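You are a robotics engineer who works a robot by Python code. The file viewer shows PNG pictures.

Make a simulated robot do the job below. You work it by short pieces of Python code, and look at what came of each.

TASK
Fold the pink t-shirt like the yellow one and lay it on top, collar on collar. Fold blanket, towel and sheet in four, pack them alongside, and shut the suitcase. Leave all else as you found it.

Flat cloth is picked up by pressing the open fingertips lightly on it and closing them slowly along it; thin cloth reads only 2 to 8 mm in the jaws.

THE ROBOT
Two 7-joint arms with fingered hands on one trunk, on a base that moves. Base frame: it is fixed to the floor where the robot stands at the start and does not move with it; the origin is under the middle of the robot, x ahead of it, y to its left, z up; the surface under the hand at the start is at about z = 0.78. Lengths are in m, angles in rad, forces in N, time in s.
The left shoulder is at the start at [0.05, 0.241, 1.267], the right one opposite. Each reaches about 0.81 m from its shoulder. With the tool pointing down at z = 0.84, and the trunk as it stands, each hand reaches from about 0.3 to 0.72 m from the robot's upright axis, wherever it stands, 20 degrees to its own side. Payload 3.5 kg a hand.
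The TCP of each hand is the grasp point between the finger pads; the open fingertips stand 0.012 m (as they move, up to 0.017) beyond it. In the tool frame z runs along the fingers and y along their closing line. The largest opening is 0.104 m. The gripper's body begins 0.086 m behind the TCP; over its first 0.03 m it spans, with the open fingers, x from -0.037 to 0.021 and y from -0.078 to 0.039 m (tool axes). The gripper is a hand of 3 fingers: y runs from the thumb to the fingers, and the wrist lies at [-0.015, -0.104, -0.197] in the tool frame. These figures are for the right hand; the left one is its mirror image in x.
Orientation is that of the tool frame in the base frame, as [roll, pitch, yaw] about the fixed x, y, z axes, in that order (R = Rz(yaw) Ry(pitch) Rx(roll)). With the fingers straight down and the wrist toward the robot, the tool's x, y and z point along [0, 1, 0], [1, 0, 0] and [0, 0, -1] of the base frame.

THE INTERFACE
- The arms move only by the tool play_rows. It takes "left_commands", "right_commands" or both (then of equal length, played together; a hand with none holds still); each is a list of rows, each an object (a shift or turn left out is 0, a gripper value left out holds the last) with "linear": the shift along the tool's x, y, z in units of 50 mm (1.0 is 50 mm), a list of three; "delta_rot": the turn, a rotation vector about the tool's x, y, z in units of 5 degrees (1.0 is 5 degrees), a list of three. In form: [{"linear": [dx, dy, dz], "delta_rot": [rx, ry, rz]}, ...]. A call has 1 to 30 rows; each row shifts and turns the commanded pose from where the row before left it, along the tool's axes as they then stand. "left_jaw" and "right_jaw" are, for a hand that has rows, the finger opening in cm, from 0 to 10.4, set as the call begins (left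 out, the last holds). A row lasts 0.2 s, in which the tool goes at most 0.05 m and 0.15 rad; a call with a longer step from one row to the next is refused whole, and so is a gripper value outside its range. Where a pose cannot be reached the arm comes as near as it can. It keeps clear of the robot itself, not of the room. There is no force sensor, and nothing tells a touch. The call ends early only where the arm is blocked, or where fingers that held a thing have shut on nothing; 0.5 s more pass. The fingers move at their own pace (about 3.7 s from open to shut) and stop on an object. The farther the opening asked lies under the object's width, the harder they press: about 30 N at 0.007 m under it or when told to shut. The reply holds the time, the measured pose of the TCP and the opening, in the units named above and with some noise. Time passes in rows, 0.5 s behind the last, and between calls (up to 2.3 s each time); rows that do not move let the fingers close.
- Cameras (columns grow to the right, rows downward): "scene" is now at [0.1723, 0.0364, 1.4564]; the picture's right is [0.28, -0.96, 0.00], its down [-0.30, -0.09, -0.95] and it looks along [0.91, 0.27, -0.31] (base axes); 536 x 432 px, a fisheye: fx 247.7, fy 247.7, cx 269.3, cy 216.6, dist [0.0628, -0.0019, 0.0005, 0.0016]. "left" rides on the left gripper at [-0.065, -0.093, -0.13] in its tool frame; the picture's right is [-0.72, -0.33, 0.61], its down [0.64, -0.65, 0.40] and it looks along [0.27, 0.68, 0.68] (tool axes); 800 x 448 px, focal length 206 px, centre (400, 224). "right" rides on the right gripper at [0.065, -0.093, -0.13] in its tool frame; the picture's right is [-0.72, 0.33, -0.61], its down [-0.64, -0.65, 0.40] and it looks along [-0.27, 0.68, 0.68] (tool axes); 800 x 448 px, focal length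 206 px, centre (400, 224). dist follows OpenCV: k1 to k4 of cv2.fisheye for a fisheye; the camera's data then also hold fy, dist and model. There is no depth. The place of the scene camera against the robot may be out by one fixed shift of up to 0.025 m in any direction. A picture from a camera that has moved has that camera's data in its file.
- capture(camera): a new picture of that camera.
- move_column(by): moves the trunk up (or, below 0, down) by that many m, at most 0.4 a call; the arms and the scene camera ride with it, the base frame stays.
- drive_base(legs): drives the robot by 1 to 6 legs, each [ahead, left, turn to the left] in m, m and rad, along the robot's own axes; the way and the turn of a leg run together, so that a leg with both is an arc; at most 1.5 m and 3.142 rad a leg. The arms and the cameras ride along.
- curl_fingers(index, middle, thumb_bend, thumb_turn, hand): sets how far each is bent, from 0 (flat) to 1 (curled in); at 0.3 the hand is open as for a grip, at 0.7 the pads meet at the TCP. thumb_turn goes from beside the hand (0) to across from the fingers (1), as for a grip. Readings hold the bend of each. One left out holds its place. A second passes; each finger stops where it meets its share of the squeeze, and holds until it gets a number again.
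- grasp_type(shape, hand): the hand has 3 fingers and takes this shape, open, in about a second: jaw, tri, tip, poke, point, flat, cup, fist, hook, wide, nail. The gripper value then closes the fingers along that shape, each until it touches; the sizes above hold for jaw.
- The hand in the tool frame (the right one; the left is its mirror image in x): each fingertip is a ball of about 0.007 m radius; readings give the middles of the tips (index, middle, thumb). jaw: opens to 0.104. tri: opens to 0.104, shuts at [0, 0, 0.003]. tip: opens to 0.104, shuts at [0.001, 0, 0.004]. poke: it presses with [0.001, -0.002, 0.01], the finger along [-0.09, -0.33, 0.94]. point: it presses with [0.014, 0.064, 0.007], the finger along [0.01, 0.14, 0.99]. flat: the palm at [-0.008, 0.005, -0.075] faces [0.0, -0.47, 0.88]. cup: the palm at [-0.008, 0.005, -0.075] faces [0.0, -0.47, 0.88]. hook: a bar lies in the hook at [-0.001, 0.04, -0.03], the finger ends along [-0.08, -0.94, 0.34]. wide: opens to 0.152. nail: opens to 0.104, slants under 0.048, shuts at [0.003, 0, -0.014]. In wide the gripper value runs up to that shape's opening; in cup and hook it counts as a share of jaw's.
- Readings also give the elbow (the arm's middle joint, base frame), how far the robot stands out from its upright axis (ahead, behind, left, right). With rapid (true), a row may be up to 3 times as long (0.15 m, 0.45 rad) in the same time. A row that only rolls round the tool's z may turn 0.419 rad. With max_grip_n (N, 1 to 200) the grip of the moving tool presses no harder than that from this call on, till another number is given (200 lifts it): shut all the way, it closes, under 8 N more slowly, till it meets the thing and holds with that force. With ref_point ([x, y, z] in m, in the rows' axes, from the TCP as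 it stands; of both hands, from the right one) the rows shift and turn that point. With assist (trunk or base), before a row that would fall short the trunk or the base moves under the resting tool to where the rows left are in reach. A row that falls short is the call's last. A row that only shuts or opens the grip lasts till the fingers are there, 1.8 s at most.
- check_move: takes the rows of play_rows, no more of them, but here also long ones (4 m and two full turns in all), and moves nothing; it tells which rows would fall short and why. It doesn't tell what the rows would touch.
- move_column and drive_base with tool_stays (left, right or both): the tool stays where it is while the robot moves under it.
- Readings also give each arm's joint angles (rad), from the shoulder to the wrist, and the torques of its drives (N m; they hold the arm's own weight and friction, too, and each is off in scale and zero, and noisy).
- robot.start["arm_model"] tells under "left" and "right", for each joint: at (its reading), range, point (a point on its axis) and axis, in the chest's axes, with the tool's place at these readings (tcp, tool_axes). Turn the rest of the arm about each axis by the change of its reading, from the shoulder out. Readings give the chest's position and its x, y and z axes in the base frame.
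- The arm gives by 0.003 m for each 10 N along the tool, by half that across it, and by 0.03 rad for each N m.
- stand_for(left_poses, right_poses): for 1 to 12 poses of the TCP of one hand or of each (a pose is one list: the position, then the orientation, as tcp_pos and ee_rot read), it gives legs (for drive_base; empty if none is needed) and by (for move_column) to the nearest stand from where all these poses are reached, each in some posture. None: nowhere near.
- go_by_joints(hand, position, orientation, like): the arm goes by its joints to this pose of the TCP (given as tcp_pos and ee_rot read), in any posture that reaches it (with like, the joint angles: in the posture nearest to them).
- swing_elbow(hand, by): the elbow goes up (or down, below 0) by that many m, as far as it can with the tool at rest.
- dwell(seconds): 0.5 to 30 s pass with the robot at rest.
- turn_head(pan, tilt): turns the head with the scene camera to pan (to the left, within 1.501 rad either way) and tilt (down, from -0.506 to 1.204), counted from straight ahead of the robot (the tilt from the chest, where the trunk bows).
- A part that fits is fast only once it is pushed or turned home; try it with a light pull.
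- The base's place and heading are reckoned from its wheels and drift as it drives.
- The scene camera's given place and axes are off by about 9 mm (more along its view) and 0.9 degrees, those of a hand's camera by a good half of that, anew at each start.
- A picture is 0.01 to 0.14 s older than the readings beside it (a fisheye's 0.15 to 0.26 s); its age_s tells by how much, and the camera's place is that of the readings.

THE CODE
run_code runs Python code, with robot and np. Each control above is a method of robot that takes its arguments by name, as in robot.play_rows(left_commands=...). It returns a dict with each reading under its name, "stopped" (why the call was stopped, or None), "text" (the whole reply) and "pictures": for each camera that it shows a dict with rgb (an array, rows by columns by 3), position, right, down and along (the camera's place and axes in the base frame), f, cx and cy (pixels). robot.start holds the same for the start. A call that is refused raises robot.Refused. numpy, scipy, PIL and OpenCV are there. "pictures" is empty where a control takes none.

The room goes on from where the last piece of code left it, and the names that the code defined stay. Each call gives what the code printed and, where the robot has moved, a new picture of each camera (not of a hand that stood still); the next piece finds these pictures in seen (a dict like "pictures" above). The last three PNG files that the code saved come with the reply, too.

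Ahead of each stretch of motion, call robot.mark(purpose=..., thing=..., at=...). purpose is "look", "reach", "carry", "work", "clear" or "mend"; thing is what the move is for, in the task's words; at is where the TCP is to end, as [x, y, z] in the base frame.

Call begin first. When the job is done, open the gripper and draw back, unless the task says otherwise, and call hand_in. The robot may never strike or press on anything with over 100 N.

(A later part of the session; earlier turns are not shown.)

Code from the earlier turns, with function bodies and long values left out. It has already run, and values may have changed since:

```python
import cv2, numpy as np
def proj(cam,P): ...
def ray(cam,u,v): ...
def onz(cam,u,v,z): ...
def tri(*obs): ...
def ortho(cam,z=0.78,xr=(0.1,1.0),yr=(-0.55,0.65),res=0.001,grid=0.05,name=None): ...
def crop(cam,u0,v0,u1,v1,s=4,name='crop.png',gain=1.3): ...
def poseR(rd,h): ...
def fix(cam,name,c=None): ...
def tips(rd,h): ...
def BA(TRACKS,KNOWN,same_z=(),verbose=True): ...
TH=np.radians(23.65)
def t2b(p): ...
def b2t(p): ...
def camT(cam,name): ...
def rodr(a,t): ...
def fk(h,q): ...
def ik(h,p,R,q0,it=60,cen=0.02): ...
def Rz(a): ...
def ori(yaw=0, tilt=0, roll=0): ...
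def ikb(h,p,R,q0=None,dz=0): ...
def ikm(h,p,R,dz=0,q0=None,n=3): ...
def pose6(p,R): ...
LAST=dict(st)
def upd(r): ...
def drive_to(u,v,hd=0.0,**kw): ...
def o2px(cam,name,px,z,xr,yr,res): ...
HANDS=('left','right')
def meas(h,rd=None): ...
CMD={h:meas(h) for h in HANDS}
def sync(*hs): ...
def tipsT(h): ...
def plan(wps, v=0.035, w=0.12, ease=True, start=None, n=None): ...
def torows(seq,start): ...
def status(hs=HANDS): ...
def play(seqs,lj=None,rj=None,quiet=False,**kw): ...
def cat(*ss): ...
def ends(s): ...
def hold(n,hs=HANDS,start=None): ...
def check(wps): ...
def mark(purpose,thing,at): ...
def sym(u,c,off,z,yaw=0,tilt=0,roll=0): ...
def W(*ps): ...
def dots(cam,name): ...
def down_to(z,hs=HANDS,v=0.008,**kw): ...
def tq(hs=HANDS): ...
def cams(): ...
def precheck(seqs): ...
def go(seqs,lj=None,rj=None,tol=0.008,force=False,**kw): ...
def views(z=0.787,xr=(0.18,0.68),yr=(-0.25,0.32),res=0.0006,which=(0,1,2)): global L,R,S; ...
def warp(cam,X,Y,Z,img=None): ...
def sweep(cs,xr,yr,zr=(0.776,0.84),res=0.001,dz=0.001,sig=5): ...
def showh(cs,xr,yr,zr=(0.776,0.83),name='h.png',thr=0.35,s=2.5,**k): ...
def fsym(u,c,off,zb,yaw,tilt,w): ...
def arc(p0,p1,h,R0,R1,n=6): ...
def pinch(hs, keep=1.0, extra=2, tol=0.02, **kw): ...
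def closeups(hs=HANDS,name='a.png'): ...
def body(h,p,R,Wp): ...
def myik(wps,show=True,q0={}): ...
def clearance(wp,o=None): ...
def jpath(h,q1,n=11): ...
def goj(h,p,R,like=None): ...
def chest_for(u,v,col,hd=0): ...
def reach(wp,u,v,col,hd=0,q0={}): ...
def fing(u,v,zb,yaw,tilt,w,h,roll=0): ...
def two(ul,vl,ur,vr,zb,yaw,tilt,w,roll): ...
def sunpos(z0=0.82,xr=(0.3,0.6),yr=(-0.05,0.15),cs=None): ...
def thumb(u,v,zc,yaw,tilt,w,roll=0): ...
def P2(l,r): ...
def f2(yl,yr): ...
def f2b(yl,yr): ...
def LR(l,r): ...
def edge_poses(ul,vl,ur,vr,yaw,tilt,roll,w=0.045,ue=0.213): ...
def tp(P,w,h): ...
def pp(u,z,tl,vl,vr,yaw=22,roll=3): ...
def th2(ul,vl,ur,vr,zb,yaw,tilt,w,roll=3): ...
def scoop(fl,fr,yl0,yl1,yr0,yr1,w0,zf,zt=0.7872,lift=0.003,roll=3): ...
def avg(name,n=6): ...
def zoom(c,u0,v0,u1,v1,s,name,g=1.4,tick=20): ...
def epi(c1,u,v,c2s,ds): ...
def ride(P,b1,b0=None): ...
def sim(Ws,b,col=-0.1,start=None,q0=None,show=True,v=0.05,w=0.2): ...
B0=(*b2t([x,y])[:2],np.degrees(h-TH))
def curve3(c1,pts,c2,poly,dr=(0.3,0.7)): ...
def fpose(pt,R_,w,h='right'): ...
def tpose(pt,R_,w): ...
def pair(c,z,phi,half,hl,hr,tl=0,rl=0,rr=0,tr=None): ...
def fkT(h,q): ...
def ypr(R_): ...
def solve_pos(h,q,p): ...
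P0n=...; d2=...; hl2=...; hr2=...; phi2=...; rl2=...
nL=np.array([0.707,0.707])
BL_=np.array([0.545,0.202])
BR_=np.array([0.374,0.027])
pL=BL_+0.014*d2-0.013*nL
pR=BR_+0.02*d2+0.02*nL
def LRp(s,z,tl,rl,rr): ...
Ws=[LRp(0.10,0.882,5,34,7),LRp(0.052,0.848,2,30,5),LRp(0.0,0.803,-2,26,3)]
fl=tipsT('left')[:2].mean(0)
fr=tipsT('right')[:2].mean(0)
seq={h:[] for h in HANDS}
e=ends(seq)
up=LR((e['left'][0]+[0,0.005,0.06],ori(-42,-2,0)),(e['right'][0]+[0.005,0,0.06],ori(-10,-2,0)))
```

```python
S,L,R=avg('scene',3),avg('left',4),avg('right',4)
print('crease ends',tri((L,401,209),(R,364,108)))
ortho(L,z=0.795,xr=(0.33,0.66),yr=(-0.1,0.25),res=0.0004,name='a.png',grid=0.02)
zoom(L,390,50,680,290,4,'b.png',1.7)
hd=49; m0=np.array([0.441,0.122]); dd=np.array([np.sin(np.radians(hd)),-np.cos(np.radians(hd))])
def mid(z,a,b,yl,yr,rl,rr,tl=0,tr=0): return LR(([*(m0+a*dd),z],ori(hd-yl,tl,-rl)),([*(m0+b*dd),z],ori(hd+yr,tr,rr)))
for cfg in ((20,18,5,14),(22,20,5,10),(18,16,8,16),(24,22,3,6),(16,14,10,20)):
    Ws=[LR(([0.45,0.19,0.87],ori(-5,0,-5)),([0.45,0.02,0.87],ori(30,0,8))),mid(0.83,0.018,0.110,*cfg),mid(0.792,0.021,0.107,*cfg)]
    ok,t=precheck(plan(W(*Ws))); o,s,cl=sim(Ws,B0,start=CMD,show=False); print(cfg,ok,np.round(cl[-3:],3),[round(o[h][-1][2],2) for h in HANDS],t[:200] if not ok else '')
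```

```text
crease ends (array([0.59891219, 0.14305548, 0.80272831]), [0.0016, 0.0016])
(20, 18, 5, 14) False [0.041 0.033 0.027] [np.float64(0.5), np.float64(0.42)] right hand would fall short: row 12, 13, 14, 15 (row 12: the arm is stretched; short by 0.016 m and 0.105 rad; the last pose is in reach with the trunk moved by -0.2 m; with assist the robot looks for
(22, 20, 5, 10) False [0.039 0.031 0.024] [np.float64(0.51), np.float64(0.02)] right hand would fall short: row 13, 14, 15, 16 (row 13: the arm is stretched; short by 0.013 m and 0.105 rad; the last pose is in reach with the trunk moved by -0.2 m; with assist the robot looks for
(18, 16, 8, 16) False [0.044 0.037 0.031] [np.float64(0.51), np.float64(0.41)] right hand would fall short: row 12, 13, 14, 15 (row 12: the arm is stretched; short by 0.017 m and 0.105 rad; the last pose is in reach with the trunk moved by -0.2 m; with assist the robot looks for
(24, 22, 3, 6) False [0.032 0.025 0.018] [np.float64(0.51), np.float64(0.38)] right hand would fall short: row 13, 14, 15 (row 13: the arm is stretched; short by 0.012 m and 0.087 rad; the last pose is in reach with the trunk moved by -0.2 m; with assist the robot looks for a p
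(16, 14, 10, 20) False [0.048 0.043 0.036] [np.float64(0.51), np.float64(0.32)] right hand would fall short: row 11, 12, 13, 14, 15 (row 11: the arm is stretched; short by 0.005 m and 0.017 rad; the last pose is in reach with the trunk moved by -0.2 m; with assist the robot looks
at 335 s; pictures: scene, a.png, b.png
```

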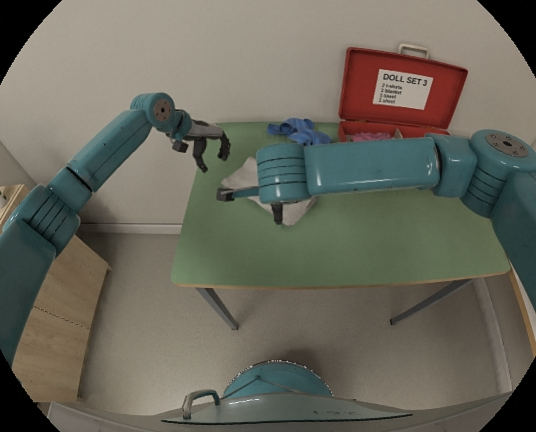

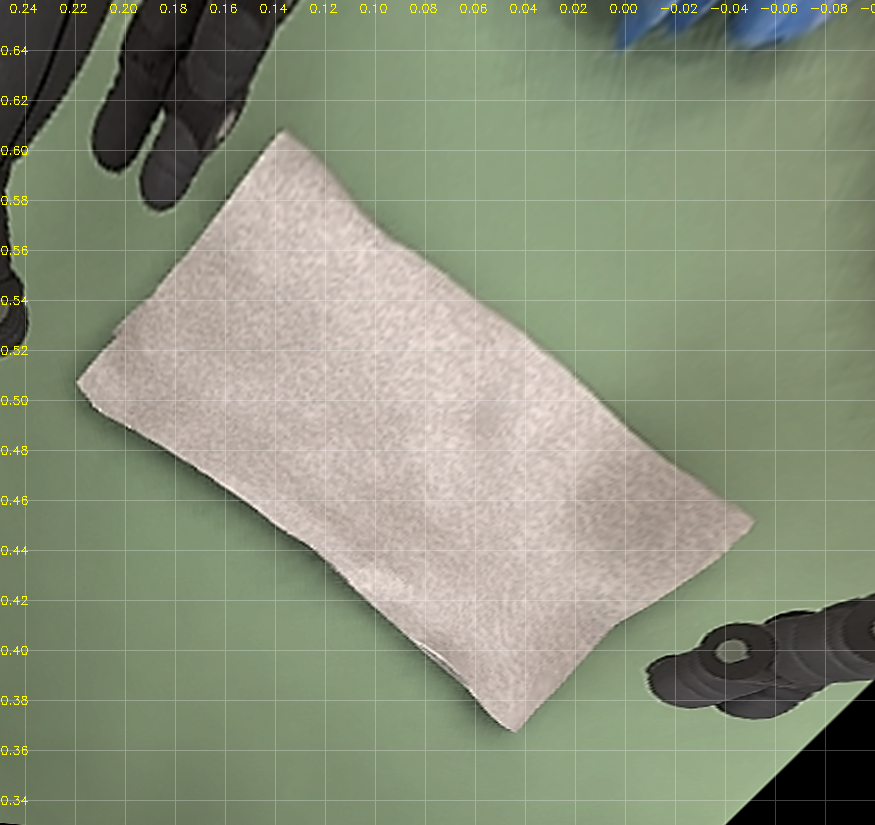

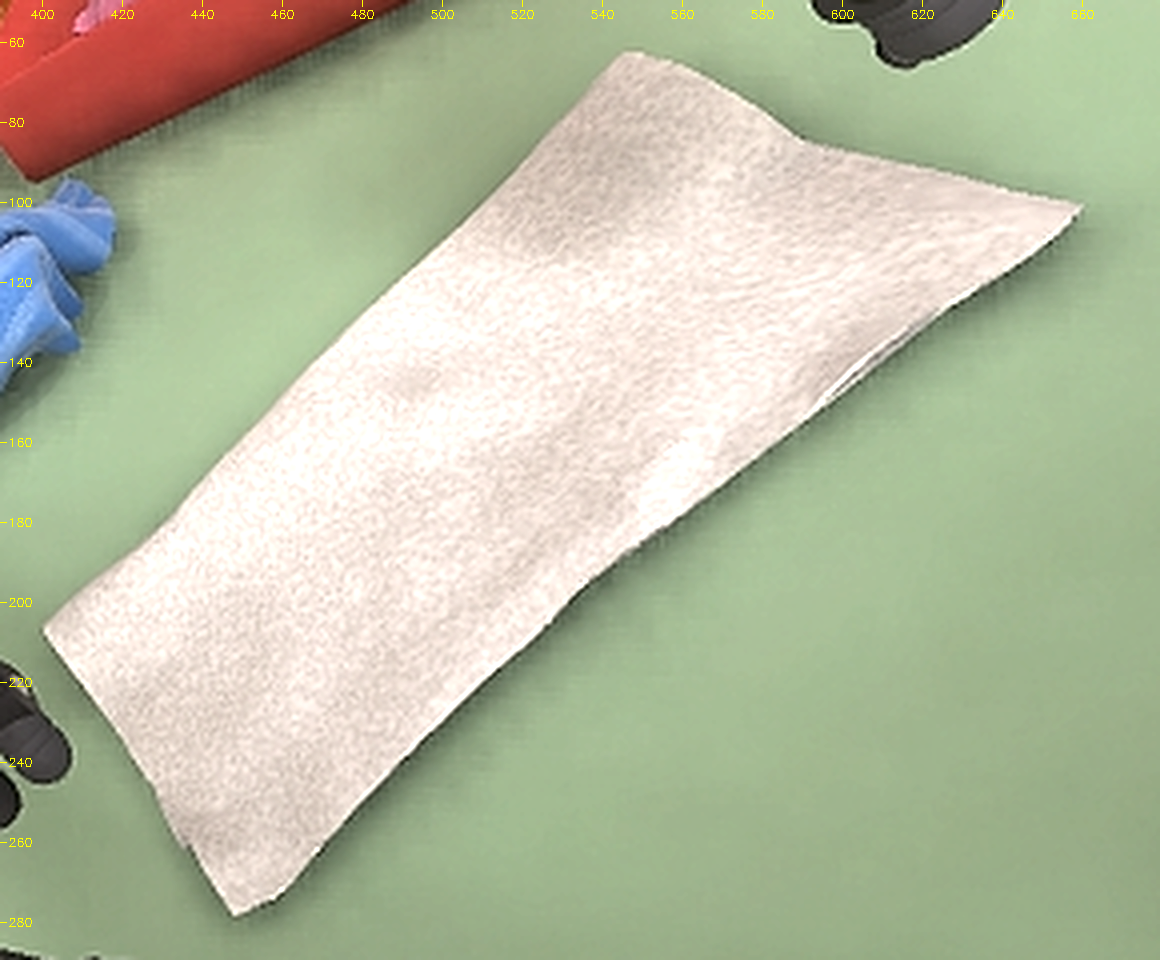

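```python
hd=47; m0=np.array([0.439,0.124]); dd=np.array([np.sin(np.radians(hd)),-np.cos(np.radians(hd))])
cfg=(17,15,8,20)
Ws=[mid(0.85,0.018,0.110,*cfg),mid(0.792,0.024,0.102,*cfg,0,2),mid(0.93,0.024,0.104,*cfg,15,15)]
for b in ((-0.08,0.04,0),(-0.08,0.02,10),(-0.07,0.0,15),(-0.09,0.03,15),(-0.06,-0.02,10)):
    print(b,{h:P[0].round(3) for h,P in ride(CMD,b).items()}); sim(Ws,b)
```

```text
(-0.08, 0.04, 0) {'left': array([0.574, 0.198, 0.864]), 'right': array([0.423, 0.031, 0.864])}
   l 94 86 73 58 43 32 28 41 36 28 31
   r 69 73 74 73 68 59 43 21 44 58 70
   c  6  3  2  2  3  4  3  2  2  2  2
(-0.08, 0.02, 10) {'left': array([0.537, 0.289, 0.864]), 'right': array([0.417, 0.099, 0.864])}
   l 89 83 68 53 41 32 46 43 33 16
   r 72 84 85 87 88 81 76 81 86 85
   c  6  3  2  2  3  4  2  2  2  2
(-0.07, 0.0, 15) {'left': array([0.521, 0.322, 0.864]), 'right': array([0.418, 0.122, 0.864])}
   l 87 82 68 54 42 37 47 47 37 20
   r 71 77 83 83 93 92 90 89 88 88
   c  6  3  2  3  3  3  2  2  2  2
(-0.09, 0.03, 15) {'left': array([0.501, 0.352, 0.864]), 'right': array([0.398, 0.152, 0.864])}
   l 84 76 65 53 43 38 35 36 37 24
   r 72 78 82 84 96 85 83 80 79 79
   c  6  3  2  3  3  3  2  2  2  2
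(-0.06, -0.02, 10) {'left': array([0.557, 0.249, 0.864]), 'right': array([0.437, 0.059, 0.864])}
   l 92 83 69 53 39 31 45 42 31 19
   r 70 80 84 84 82 76 72 76 85 95
   c  6  3  2  2  3  4  2  2  2  2
at 335 s; pictures: none, as the robot has not moved
```

```python
mark('reach','towel',[0.457,0.108,0.792])
drive_to(-0.075,0.04,3); sync(); status()
x,y,h=LAST['robot x, y, heading']; B0=(*b2t([x,y])[:2],np.degrees(h-TH))
cfg=(17,15,7,19)
Ws=[LR(([0.49,0.18,0.865],ori(-5,0,-5)),([0.48,0.02,0.865],ori(35,0,12))),mid(0.825,0.020,0.108,*cfg,0,3),mid(0.7925,0.024,0.102,*cfg,0,3)]
Ws[-1]['right']=(Ws[-1]['right'][0]+[0,0,0.0008],Ws[-1]['right'][1])
for h in HANDS: print(tp(Ws[-1][h],0.044,h))
sim(Ws,B0,start=CMD); print(precheck(plan(W(*Ws),v=0.028)))
```

```text
base [-0.0805  0.0413] 2.99
  left p [0.5697 0.2329 0.8633] err mm [0. 0. 0.] rot err deg [0. 0. 0.] w 0.0443 tips z [0.8582 0.8591 0.8612] bend [0.53, 0.53, 0.53, 1.0]
  right p [0.4275 0.0582 0.8631] err mm [0. 0. 0.] rot err deg [0. 0. 0.] w 0.0428 tips z [0.8582 0.8581 0.8611] bend [0.52, 0.52, 0.53, 1.0]
[array([0.4849, 0.1166, 0.7898]), array([0.4765, 0.1312, 0.7872]), array([0.4308, 0.0923, 0.7895])]
Traceback (most recent call last):
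  File "code161", line 7, in <module>
    for h in HANDS: print(tp(Ws[-1][h],0.044,h))
                          ~~^^^^^^^^^^^^^^^^^^^
  File "code91", line 3, in tp
    return [ (p+R_@np.array(o)).round(4) for o in ([s*0.006,w/2+0.007,0.0035],[-s*0.011,w/2+0.007,0.004],[0,-(w/2+0.008),0.003])]
              ~^~~~~~~~~~~~~~~
ValueError: operands could not be broadcast together with shapes (6,) (3,)
at 336 s; pictures: scene, right, left
```

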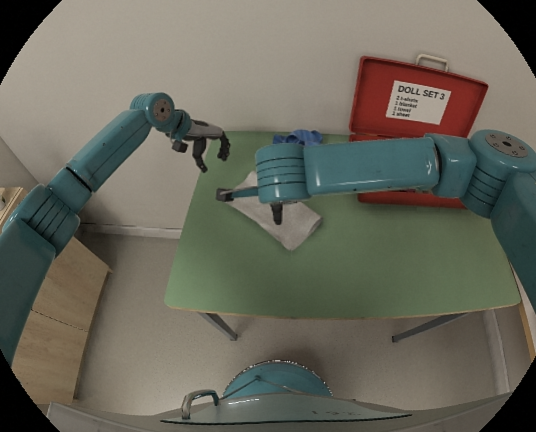

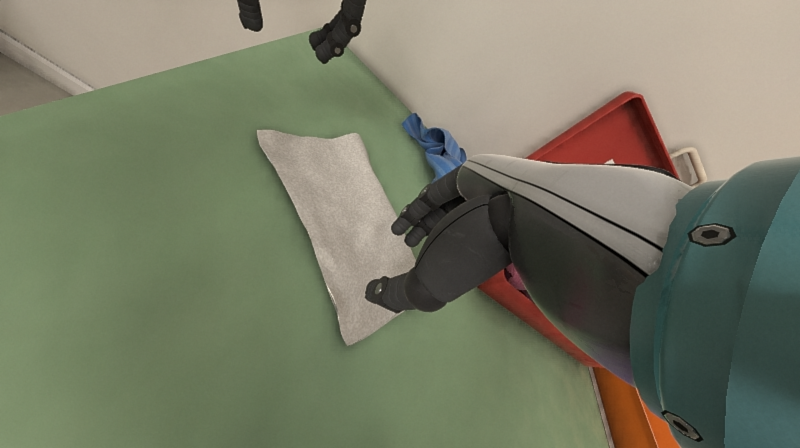

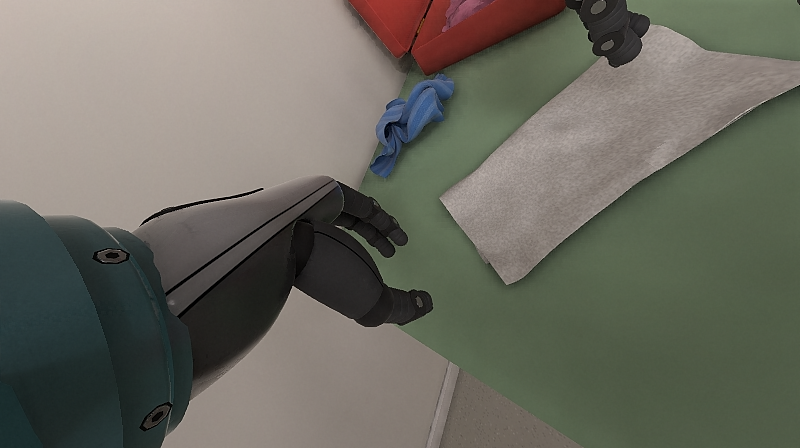

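```python
def mid(z,a,b,yl,yr,rl,rr,tl=0,tr=0,dzr=0): return LR((np.array([*(m0+a*dd),z]),ori(hd-yl,tl,-rl)),(np.array([*(m0+b*dd),z+dzr]),ori(hd+yr,tr,rr)))
views(z=0.787,xr=(0.33,0.66),yr=(-0.1,0.25),res=0.0005,which=(1,2))
Ws=[LR(([0.49,0.18,0.865],ori(-5,0,-5)),([0.48,0.02,0.865],ori(35,0,12))),mid(0.825,0.020,0.108,*cfg,0,3),mid(0.7922,0.024,0.102,*cfg,1,3,0.0008)]
for h in HANDS: print(tp(Ws[-1][h],0.044,h))
sim(Ws,B0,start=CMD); print(precheck(plan(W(*Ws),v=0.028)))
```

```text
[array([0.4849, 0.1166, 0.79  ]), array([0.4765, 0.1312, 0.7874]), array([0.4308, 0.0923, 0.7887])]
[array([0.5212, 0.0833, 0.7932]), array([0.5354, 0.0761, 0.7872]), array([0.4987, 0.0286, 0.7886])]
   l 91 92 84 74 58 42 32 38
   r 68 72 79 80 81 81 66 56
   c 10 10 10  9  7  5  3  2
(True, 'every row is in reach\nleft fingertips at the last pose, as now bent (base frame): [[0.398, 0.302, 0.789], [0.384, 0.311, 0.787], [0.357, 0.256, 0.789]]\nright fingertips at the last pose, as now bent (base frame): [[0.444, 0.286, 0.792], [0.46, 0.286, 0.787], [0.445, 0.225, 0.788]]')
at 336 s; pictures: scene, b.png, c.png
```

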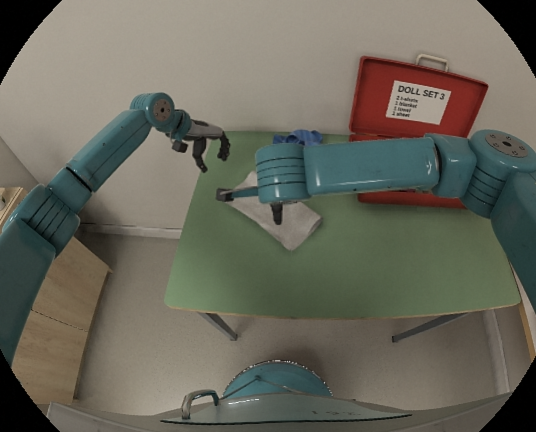

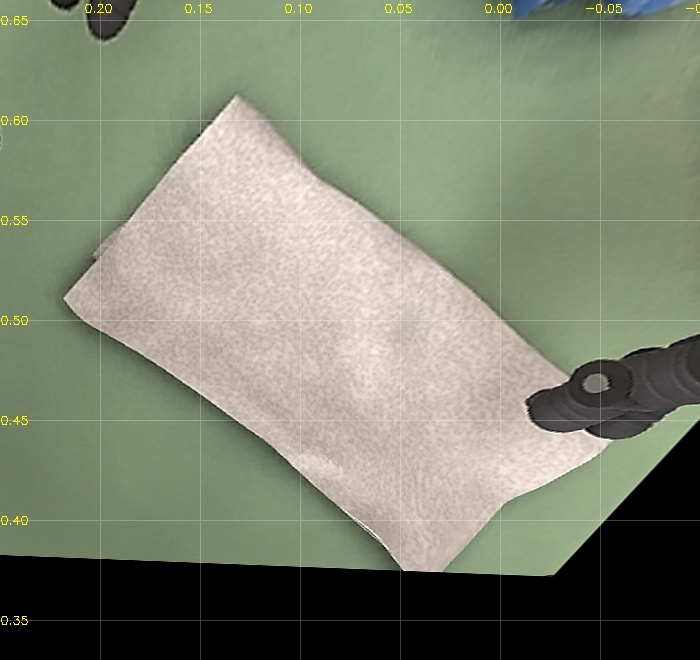

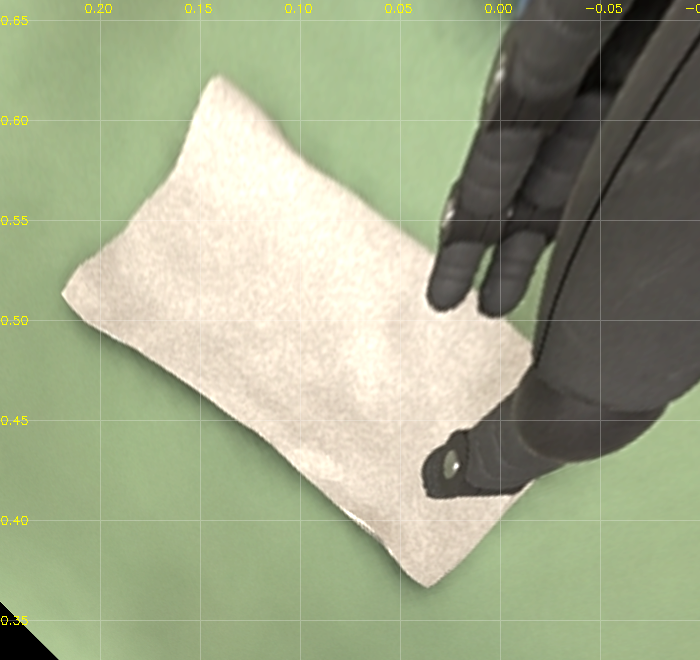

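```python
go(plan(W(*Ws),v=0.028),tol=0.012)
r=pinch(HANDS,keep=0.0,extra=3,max_grip_n=15)
print(LAST['left_fingertips'],LAST['right_fingertips'])
closeups()
```

```text
t 339.8 rows 16
  left p [0.4569 0.1067 0.794 ] err mm [ 0.3 -0.9  1.8] rot err deg [-0.2 -0.1  0.2] w 0.0443 tips z [0.7913 0.79   0.7903] bend [0.53, 0.53, 0.53, 1.0]
  right p [0.5138 0.0554 0.7942] err mm [0.2 0.9 1.2] rot err deg [ 0.2 -0.1 -0.1] w 0.0428 tips z [0.7943 0.7886 0.7896] bend [0.52, 0.53, 0.53, 1.0]
t 344.4 rows 11
  left p [0.4566 0.1064 0.7951] err mm [ 0.1 -1.3  2.9] rot err deg [-0.4 -0.3  0.2] w 0.0 tips z [0.7909 0.7912 0.7911] bend [0.69, 0.7, 0.7, 1.0]
  right p [0.5133 0.0561 0.7956] err mm [-0.3  1.7  2.6] rot err deg [ 0.4 -0.1 -0.1] w 0.0 tips z [0.7948 0.7891 0.7912] bend [0.7, 0.7, 0.7, 1.0]
[[-0.0076, 0.006, 0.0053], [0.0101, 0.0074, 0.0027], [-0.0008, -0.0105, 0.004]] [[0.0097, 0.0008, 0.0043], [-0.0111, 0.0067, 0.0035], [0.0016, -0.0112, 0.0045]]
at 344 s; pictures: scene, right, left, a.png
```

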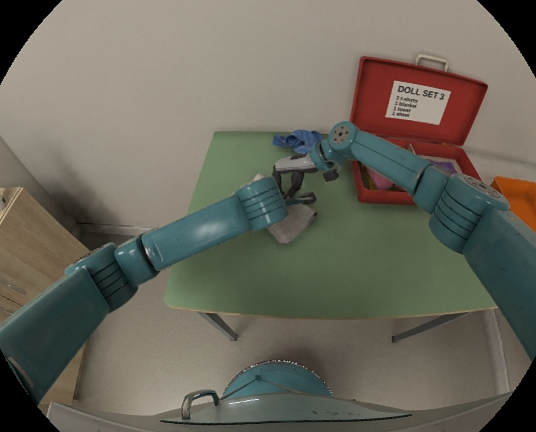

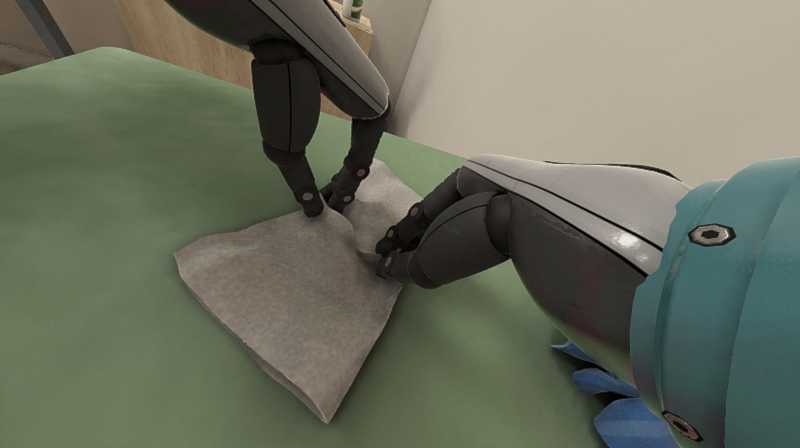

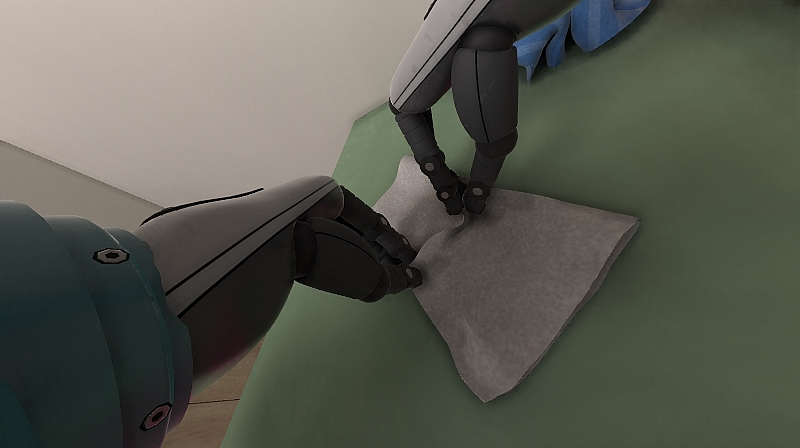

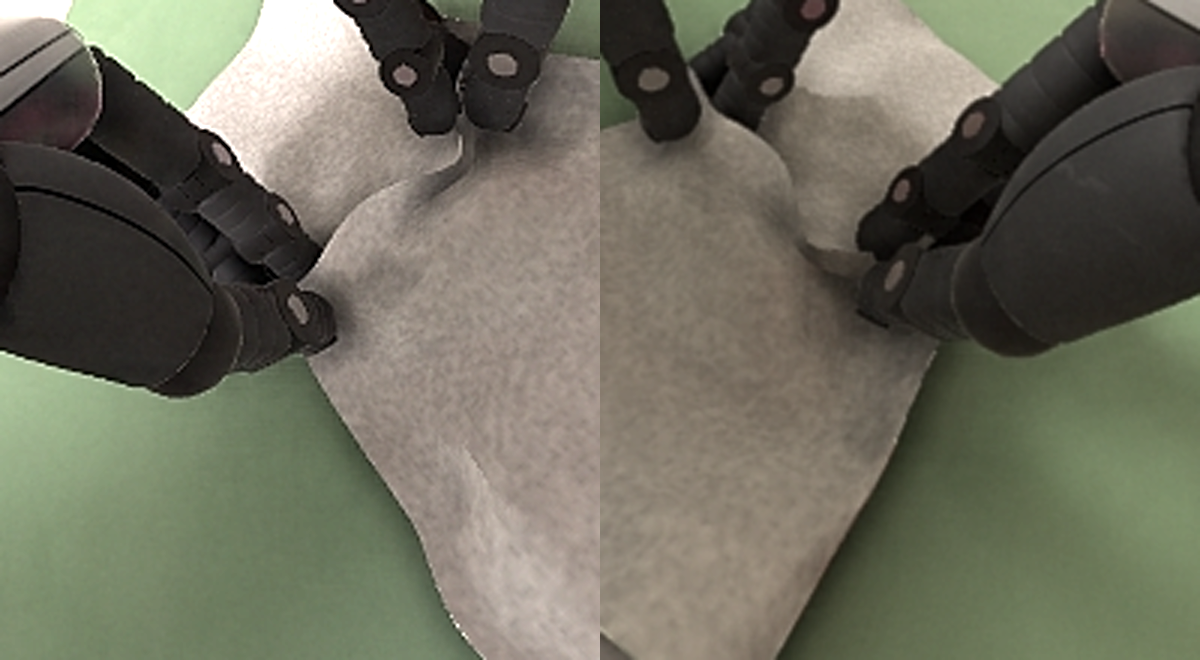

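```python
mark('work','towel',[0.457,0.108,0.93])
go(plan(W(mid(0.87,0.022,0.104,*cfg,6,7)),v=0.018),tol=0.012)
print(LAST['left_fingertips'],LAST['right_fingertips'])
S,L,R=cams(); zoom(S,225,130,340,240,7,'a.png',1.3)
```

```text
t 346.3 rows 7
  left p [0.456  0.1087 0.8705] err mm [ 0.9 -0.3  0.5] rot err deg [-0.1  0.1  0. ] w 0.0 tips z [0.8675 0.8671 0.8663] bend [0.69, 0.71, 0.7, 1.0]
  right p [0.5147 0.0533 0.87  ] err mm [-0.4  0.2  0. ] rot err deg [-0.1  0.  -0.2] w 0.0 tips z [0.8698 0.8648 0.8657] bend [0.7, 0.71, 0.7, 1.0]
[[-0.0094, 0.0057, 0.0048], [0.0106, 0.005, 0.0026], [0.0011, -0.0061, 0.0035]] [[0.0091, 0.0016, 0.0036], [-0.0111, 0.0057, 0.0025], [-0.0003, -0.0096, 0.0032]]
at 346 s; pictures: scene, right, left, a.png
```

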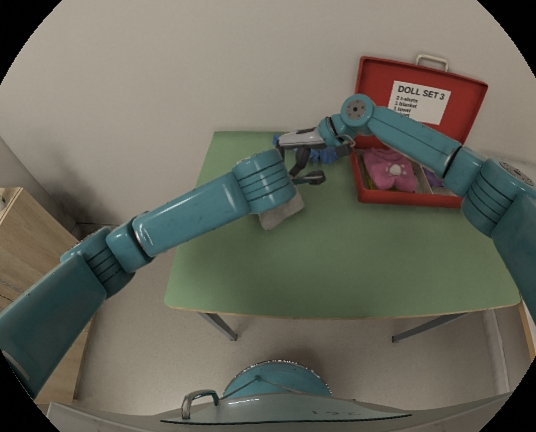

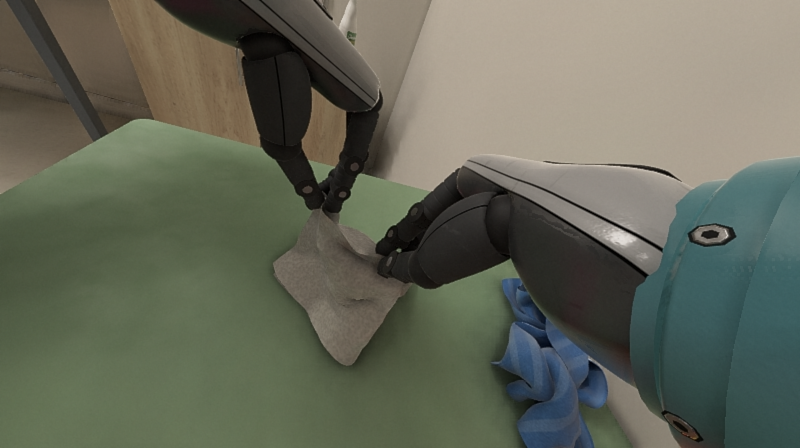

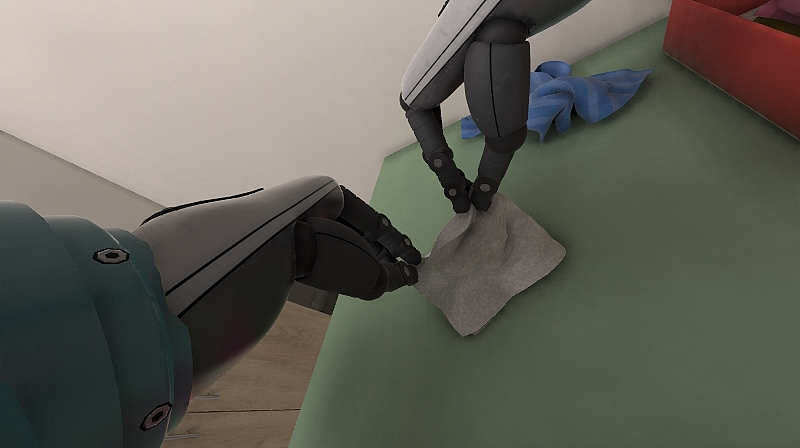

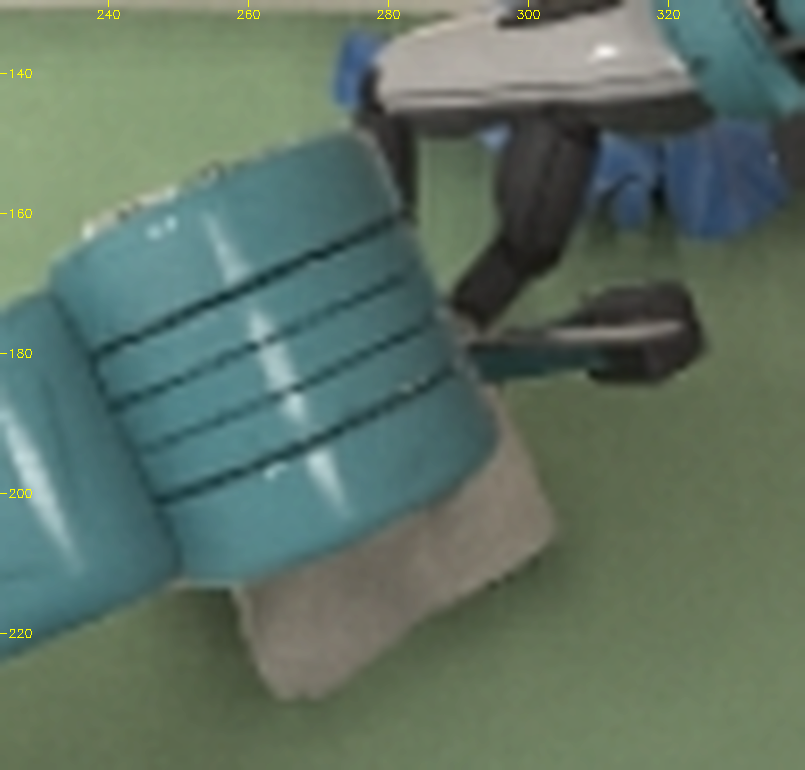

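```python
def pr2(c,z,phi,half,tl,cfg=cfg): return pair(c,z,phi,half,phi-cfg[0],phi+cfg[1],tl,-cfg[2],cfg[3])
Ws=[pr2((0.49,0.075),0.925,44,0.041,10),pr2((0.515,0.03),0.965,25,0.041,15),pr2((0.53,-0.015),0.975,8,0.041,18)]
sim(Ws,B0,start=CMD)
mark('carry','towel',[0.55,-0.455,0.82])
go(plan(W(*Ws),v=0.022,w=0.09),tol=0.012)
print(LAST['left_fingertips'],LAST['right_fingertips'])
S,L,R=cams(); zoom(S,245,90,360,200,7,'a.png',1.3); zoom(L,380,170,580,390,4,'b.png',1.8); zoom(R,230,170,430,400,4,'c.png',1.4);
```

```text
l 18 32 48 66 66
   r 80 92 99 90 77
   c  3  3  3  3  3
t 349.3 rows 12
  left p [0.5246 0.0248 0.975 ] err mm [ 0.3 -0.8  0. ] rot err deg [ 0. -0.  0.] w 0.0 tips z [0.9722 0.9744 0.9697] bend [0.68, 0.71, 0.7, 1.0]
  right p [ 0.5368 -0.0552  0.9756] err mm [1.1 0.4 0.6] rot err deg [ 0.1 -0.  -0.2] w 0.0 tips z [0.9758 0.9717 0.9705] bend [0.7, 0.71, 0.7, 1.0]
[[-0.0059, 0.0061, 0.0057], [0.0111, 0.0071, 0.0016], [0.0011, -0.0061, 0.0035]] [[0.0105, 0.0012, 0.0038], [-0.0111, 0.0057, 0.0025], [0.0002, -0.009, 0.0026]]
at 350 s; pictures: scene, right, left, a.png, b.png, c.png
```

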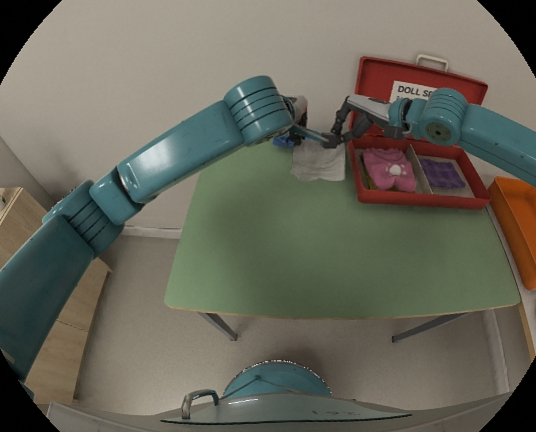

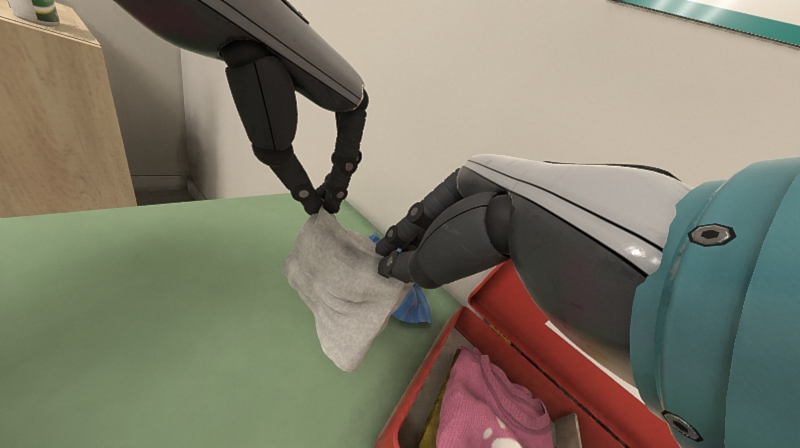

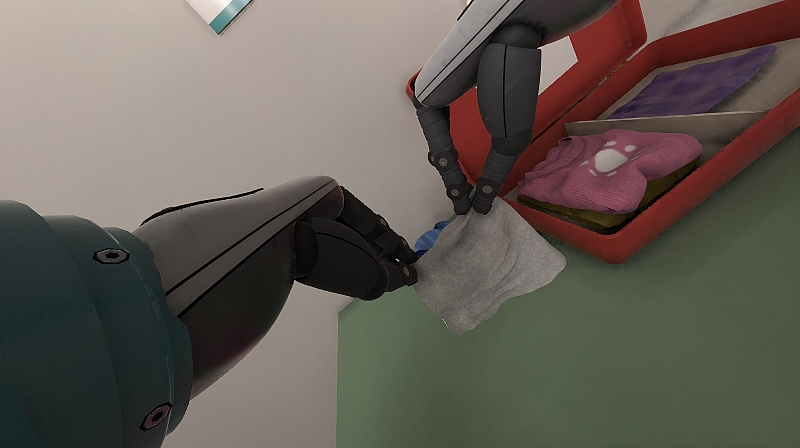

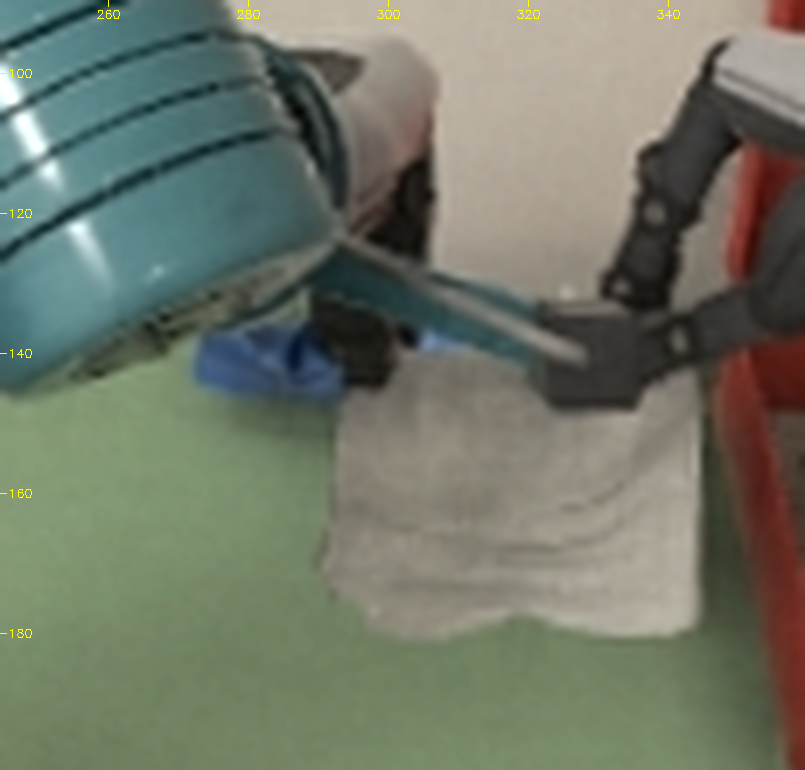

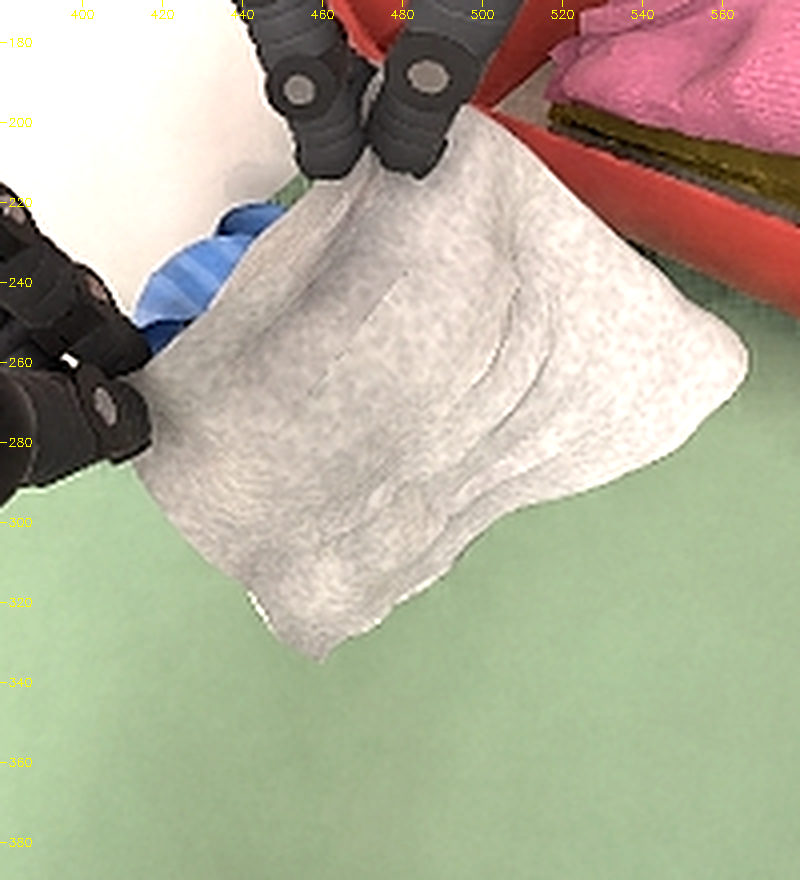

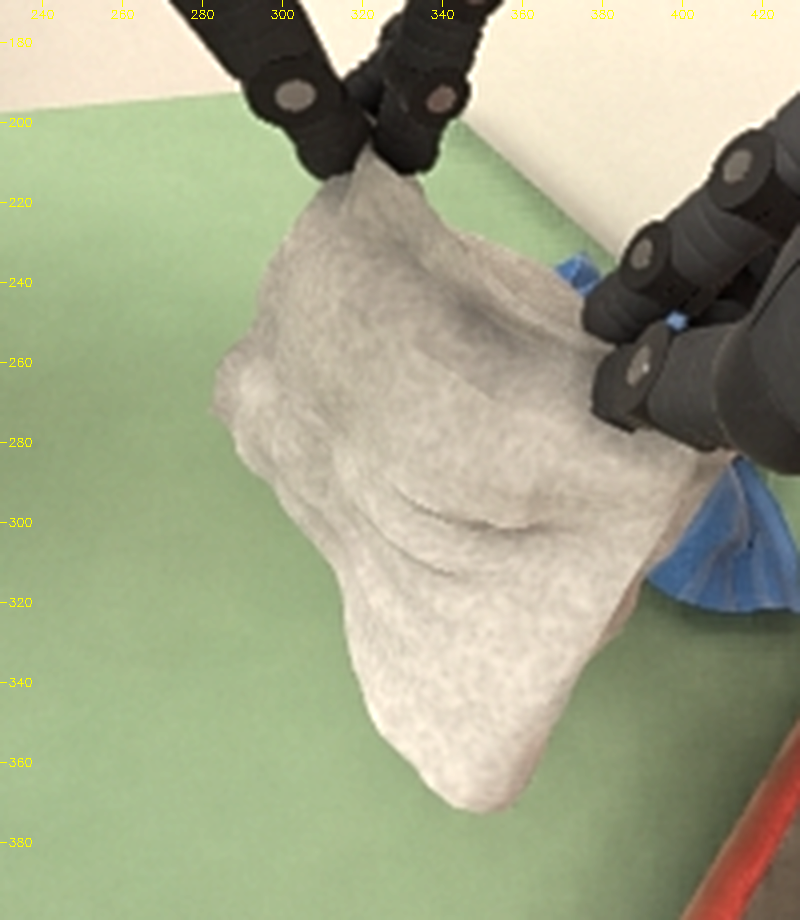

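```python
print(tri((L,566,262),(R,350,372),(S,343,179)),tri((L,459,335),(R,283,271)),tri((L,506,298),(R,313,310),(S,318,177)))
drive_to(-0.06,-0.31,-5); sync(); status()
x,y,h=LAST['robot x, y, heading']; B0=(*b2t([x,y])[:2],np.degrees(h-TH))
S,L,R=cams(); ortho(S,z=0.837,xr=(0.45,0.85),yr=(-0.65,-0.1),res=0.0007,name='a.png');
```

```text
(array([ 0.50116109, -0.08355502,  0.87915664]), [0.002, 0.0019, 0.0029]) (array([0.51206859, 0.03581919, 0.87587888]), [0.0005, 0.0005]) (array([ 0.50784017, -0.02252087,  0.8796052 ]), [0.0003, 0.0017, 0.0017])
base [-0.0552 -0.3145] -4.63
  left p [ 0.5399 -0.412   0.9749] err mm [0. 0. 0.] rot err deg [0. 0. 0.] w 0.0 tips z [0.9721 0.9743 0.9696] bend [0.68, 0.71, 0.7, 1.0]
  right p [ 0.5406 -0.4929  0.9751] err mm [0. 0. 0.] rot err deg [0. 0. 0.] w 0.0 tips z [0.9753 0.9712 0.97  ] bend [0.7, 0.71, 0.7, 1.0]
at 353 s; pictures: scene, right, left, a.png
```

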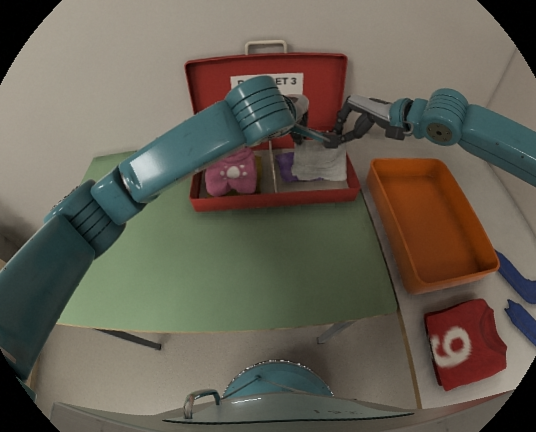

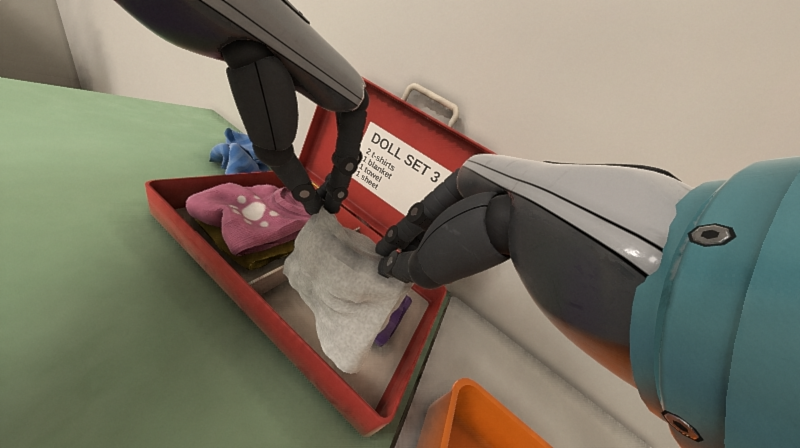

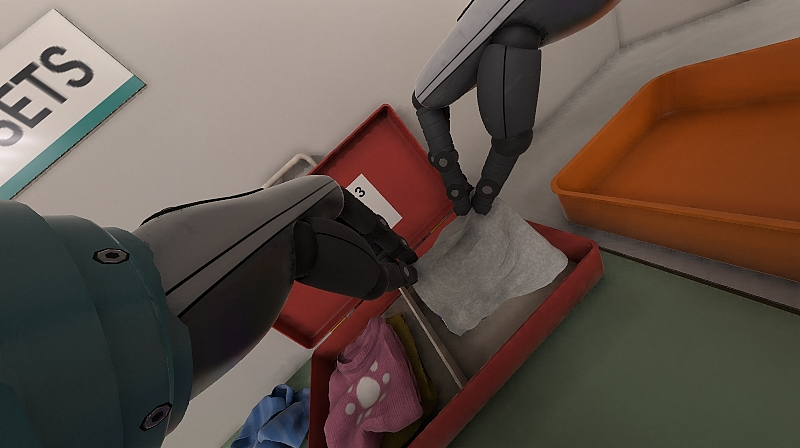

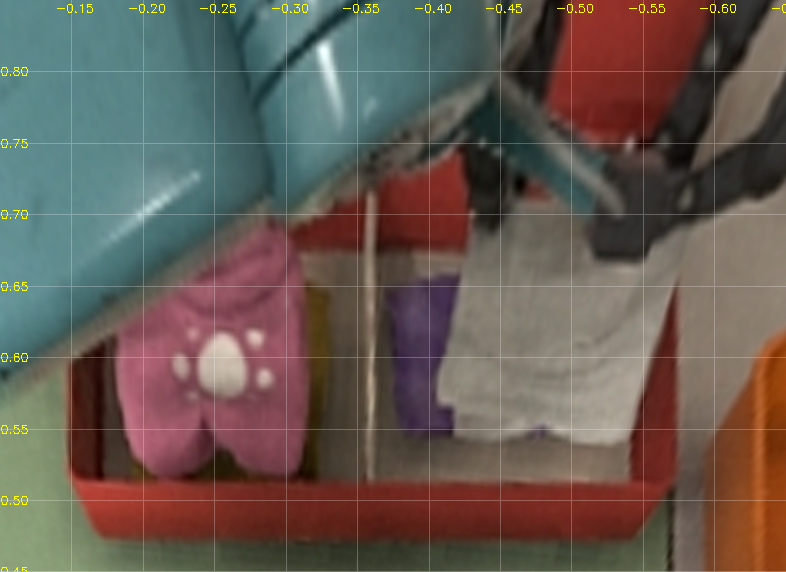

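```python
cv_=-0.452
G=[pr2((0.64,cv_),0.955,0,0.041,26),pr2((0.70,cv_),0.92,0,0.041,32),pr2((0.704,cv_),0.893,0,0.041,32)]
G2=[pr2((0.672,cv_),0.884,0,0.041,28),pr2((0.64,cv_),0.862,0,0.041,22),pr2((0.61,cv_),0.834,0,0.041,16),pr2((0.587,cv_),0.814,0,0.041,11)]
sim(G+G2,B0,start=CMD)
go(plan(W(*G,G2[0]),v=0.02,w=0.09),tol=0.012)
print(LAST['left_fingertips'],LAST['right_fingertips'])
S,L,R=cams(); zoom(L,380,170,600,390,4,'b.png',1.8); zoom(R,230,170,430,400,4,'c.png',1.4);
```

```text
l 57 53 47 37 35 44 45 46
   r 93 88 93 69 63 90 81 64
   c  3  3  3  3  3  3  3  3
t 356.6 rows 14
  left p [ 0.6721 -0.4118  0.8833] err mm [ 0.1 -0.8 -0.7] rot err deg [-0.1 -0.2  0.2] w 0.0 tips z [0.8818 0.8841 0.8772] bend [0.69, 0.71, 0.7, 1.0]
  right p [ 0.6725 -0.4928  0.884 ] err mm [0.5 0.2 0. ] rot err deg [0.1 0.  0.2] w 0.0 tips z [0.8836 0.8814 0.8777] bend [0.7, 0.71, 0.7, 1.0]
[[-0.0059, 0.0061, 0.0057], [0.0111, 0.0071, 0.0016], [0.0011, -0.0061, 0.0035]] [[0.009, 0.0006, 0.0039], [-0.0111, 0.0057, 0.0025], [0.0002, -0.009, 0.0026]]
at 357 s; pictures: scene, right, left, b.png, c.png
```

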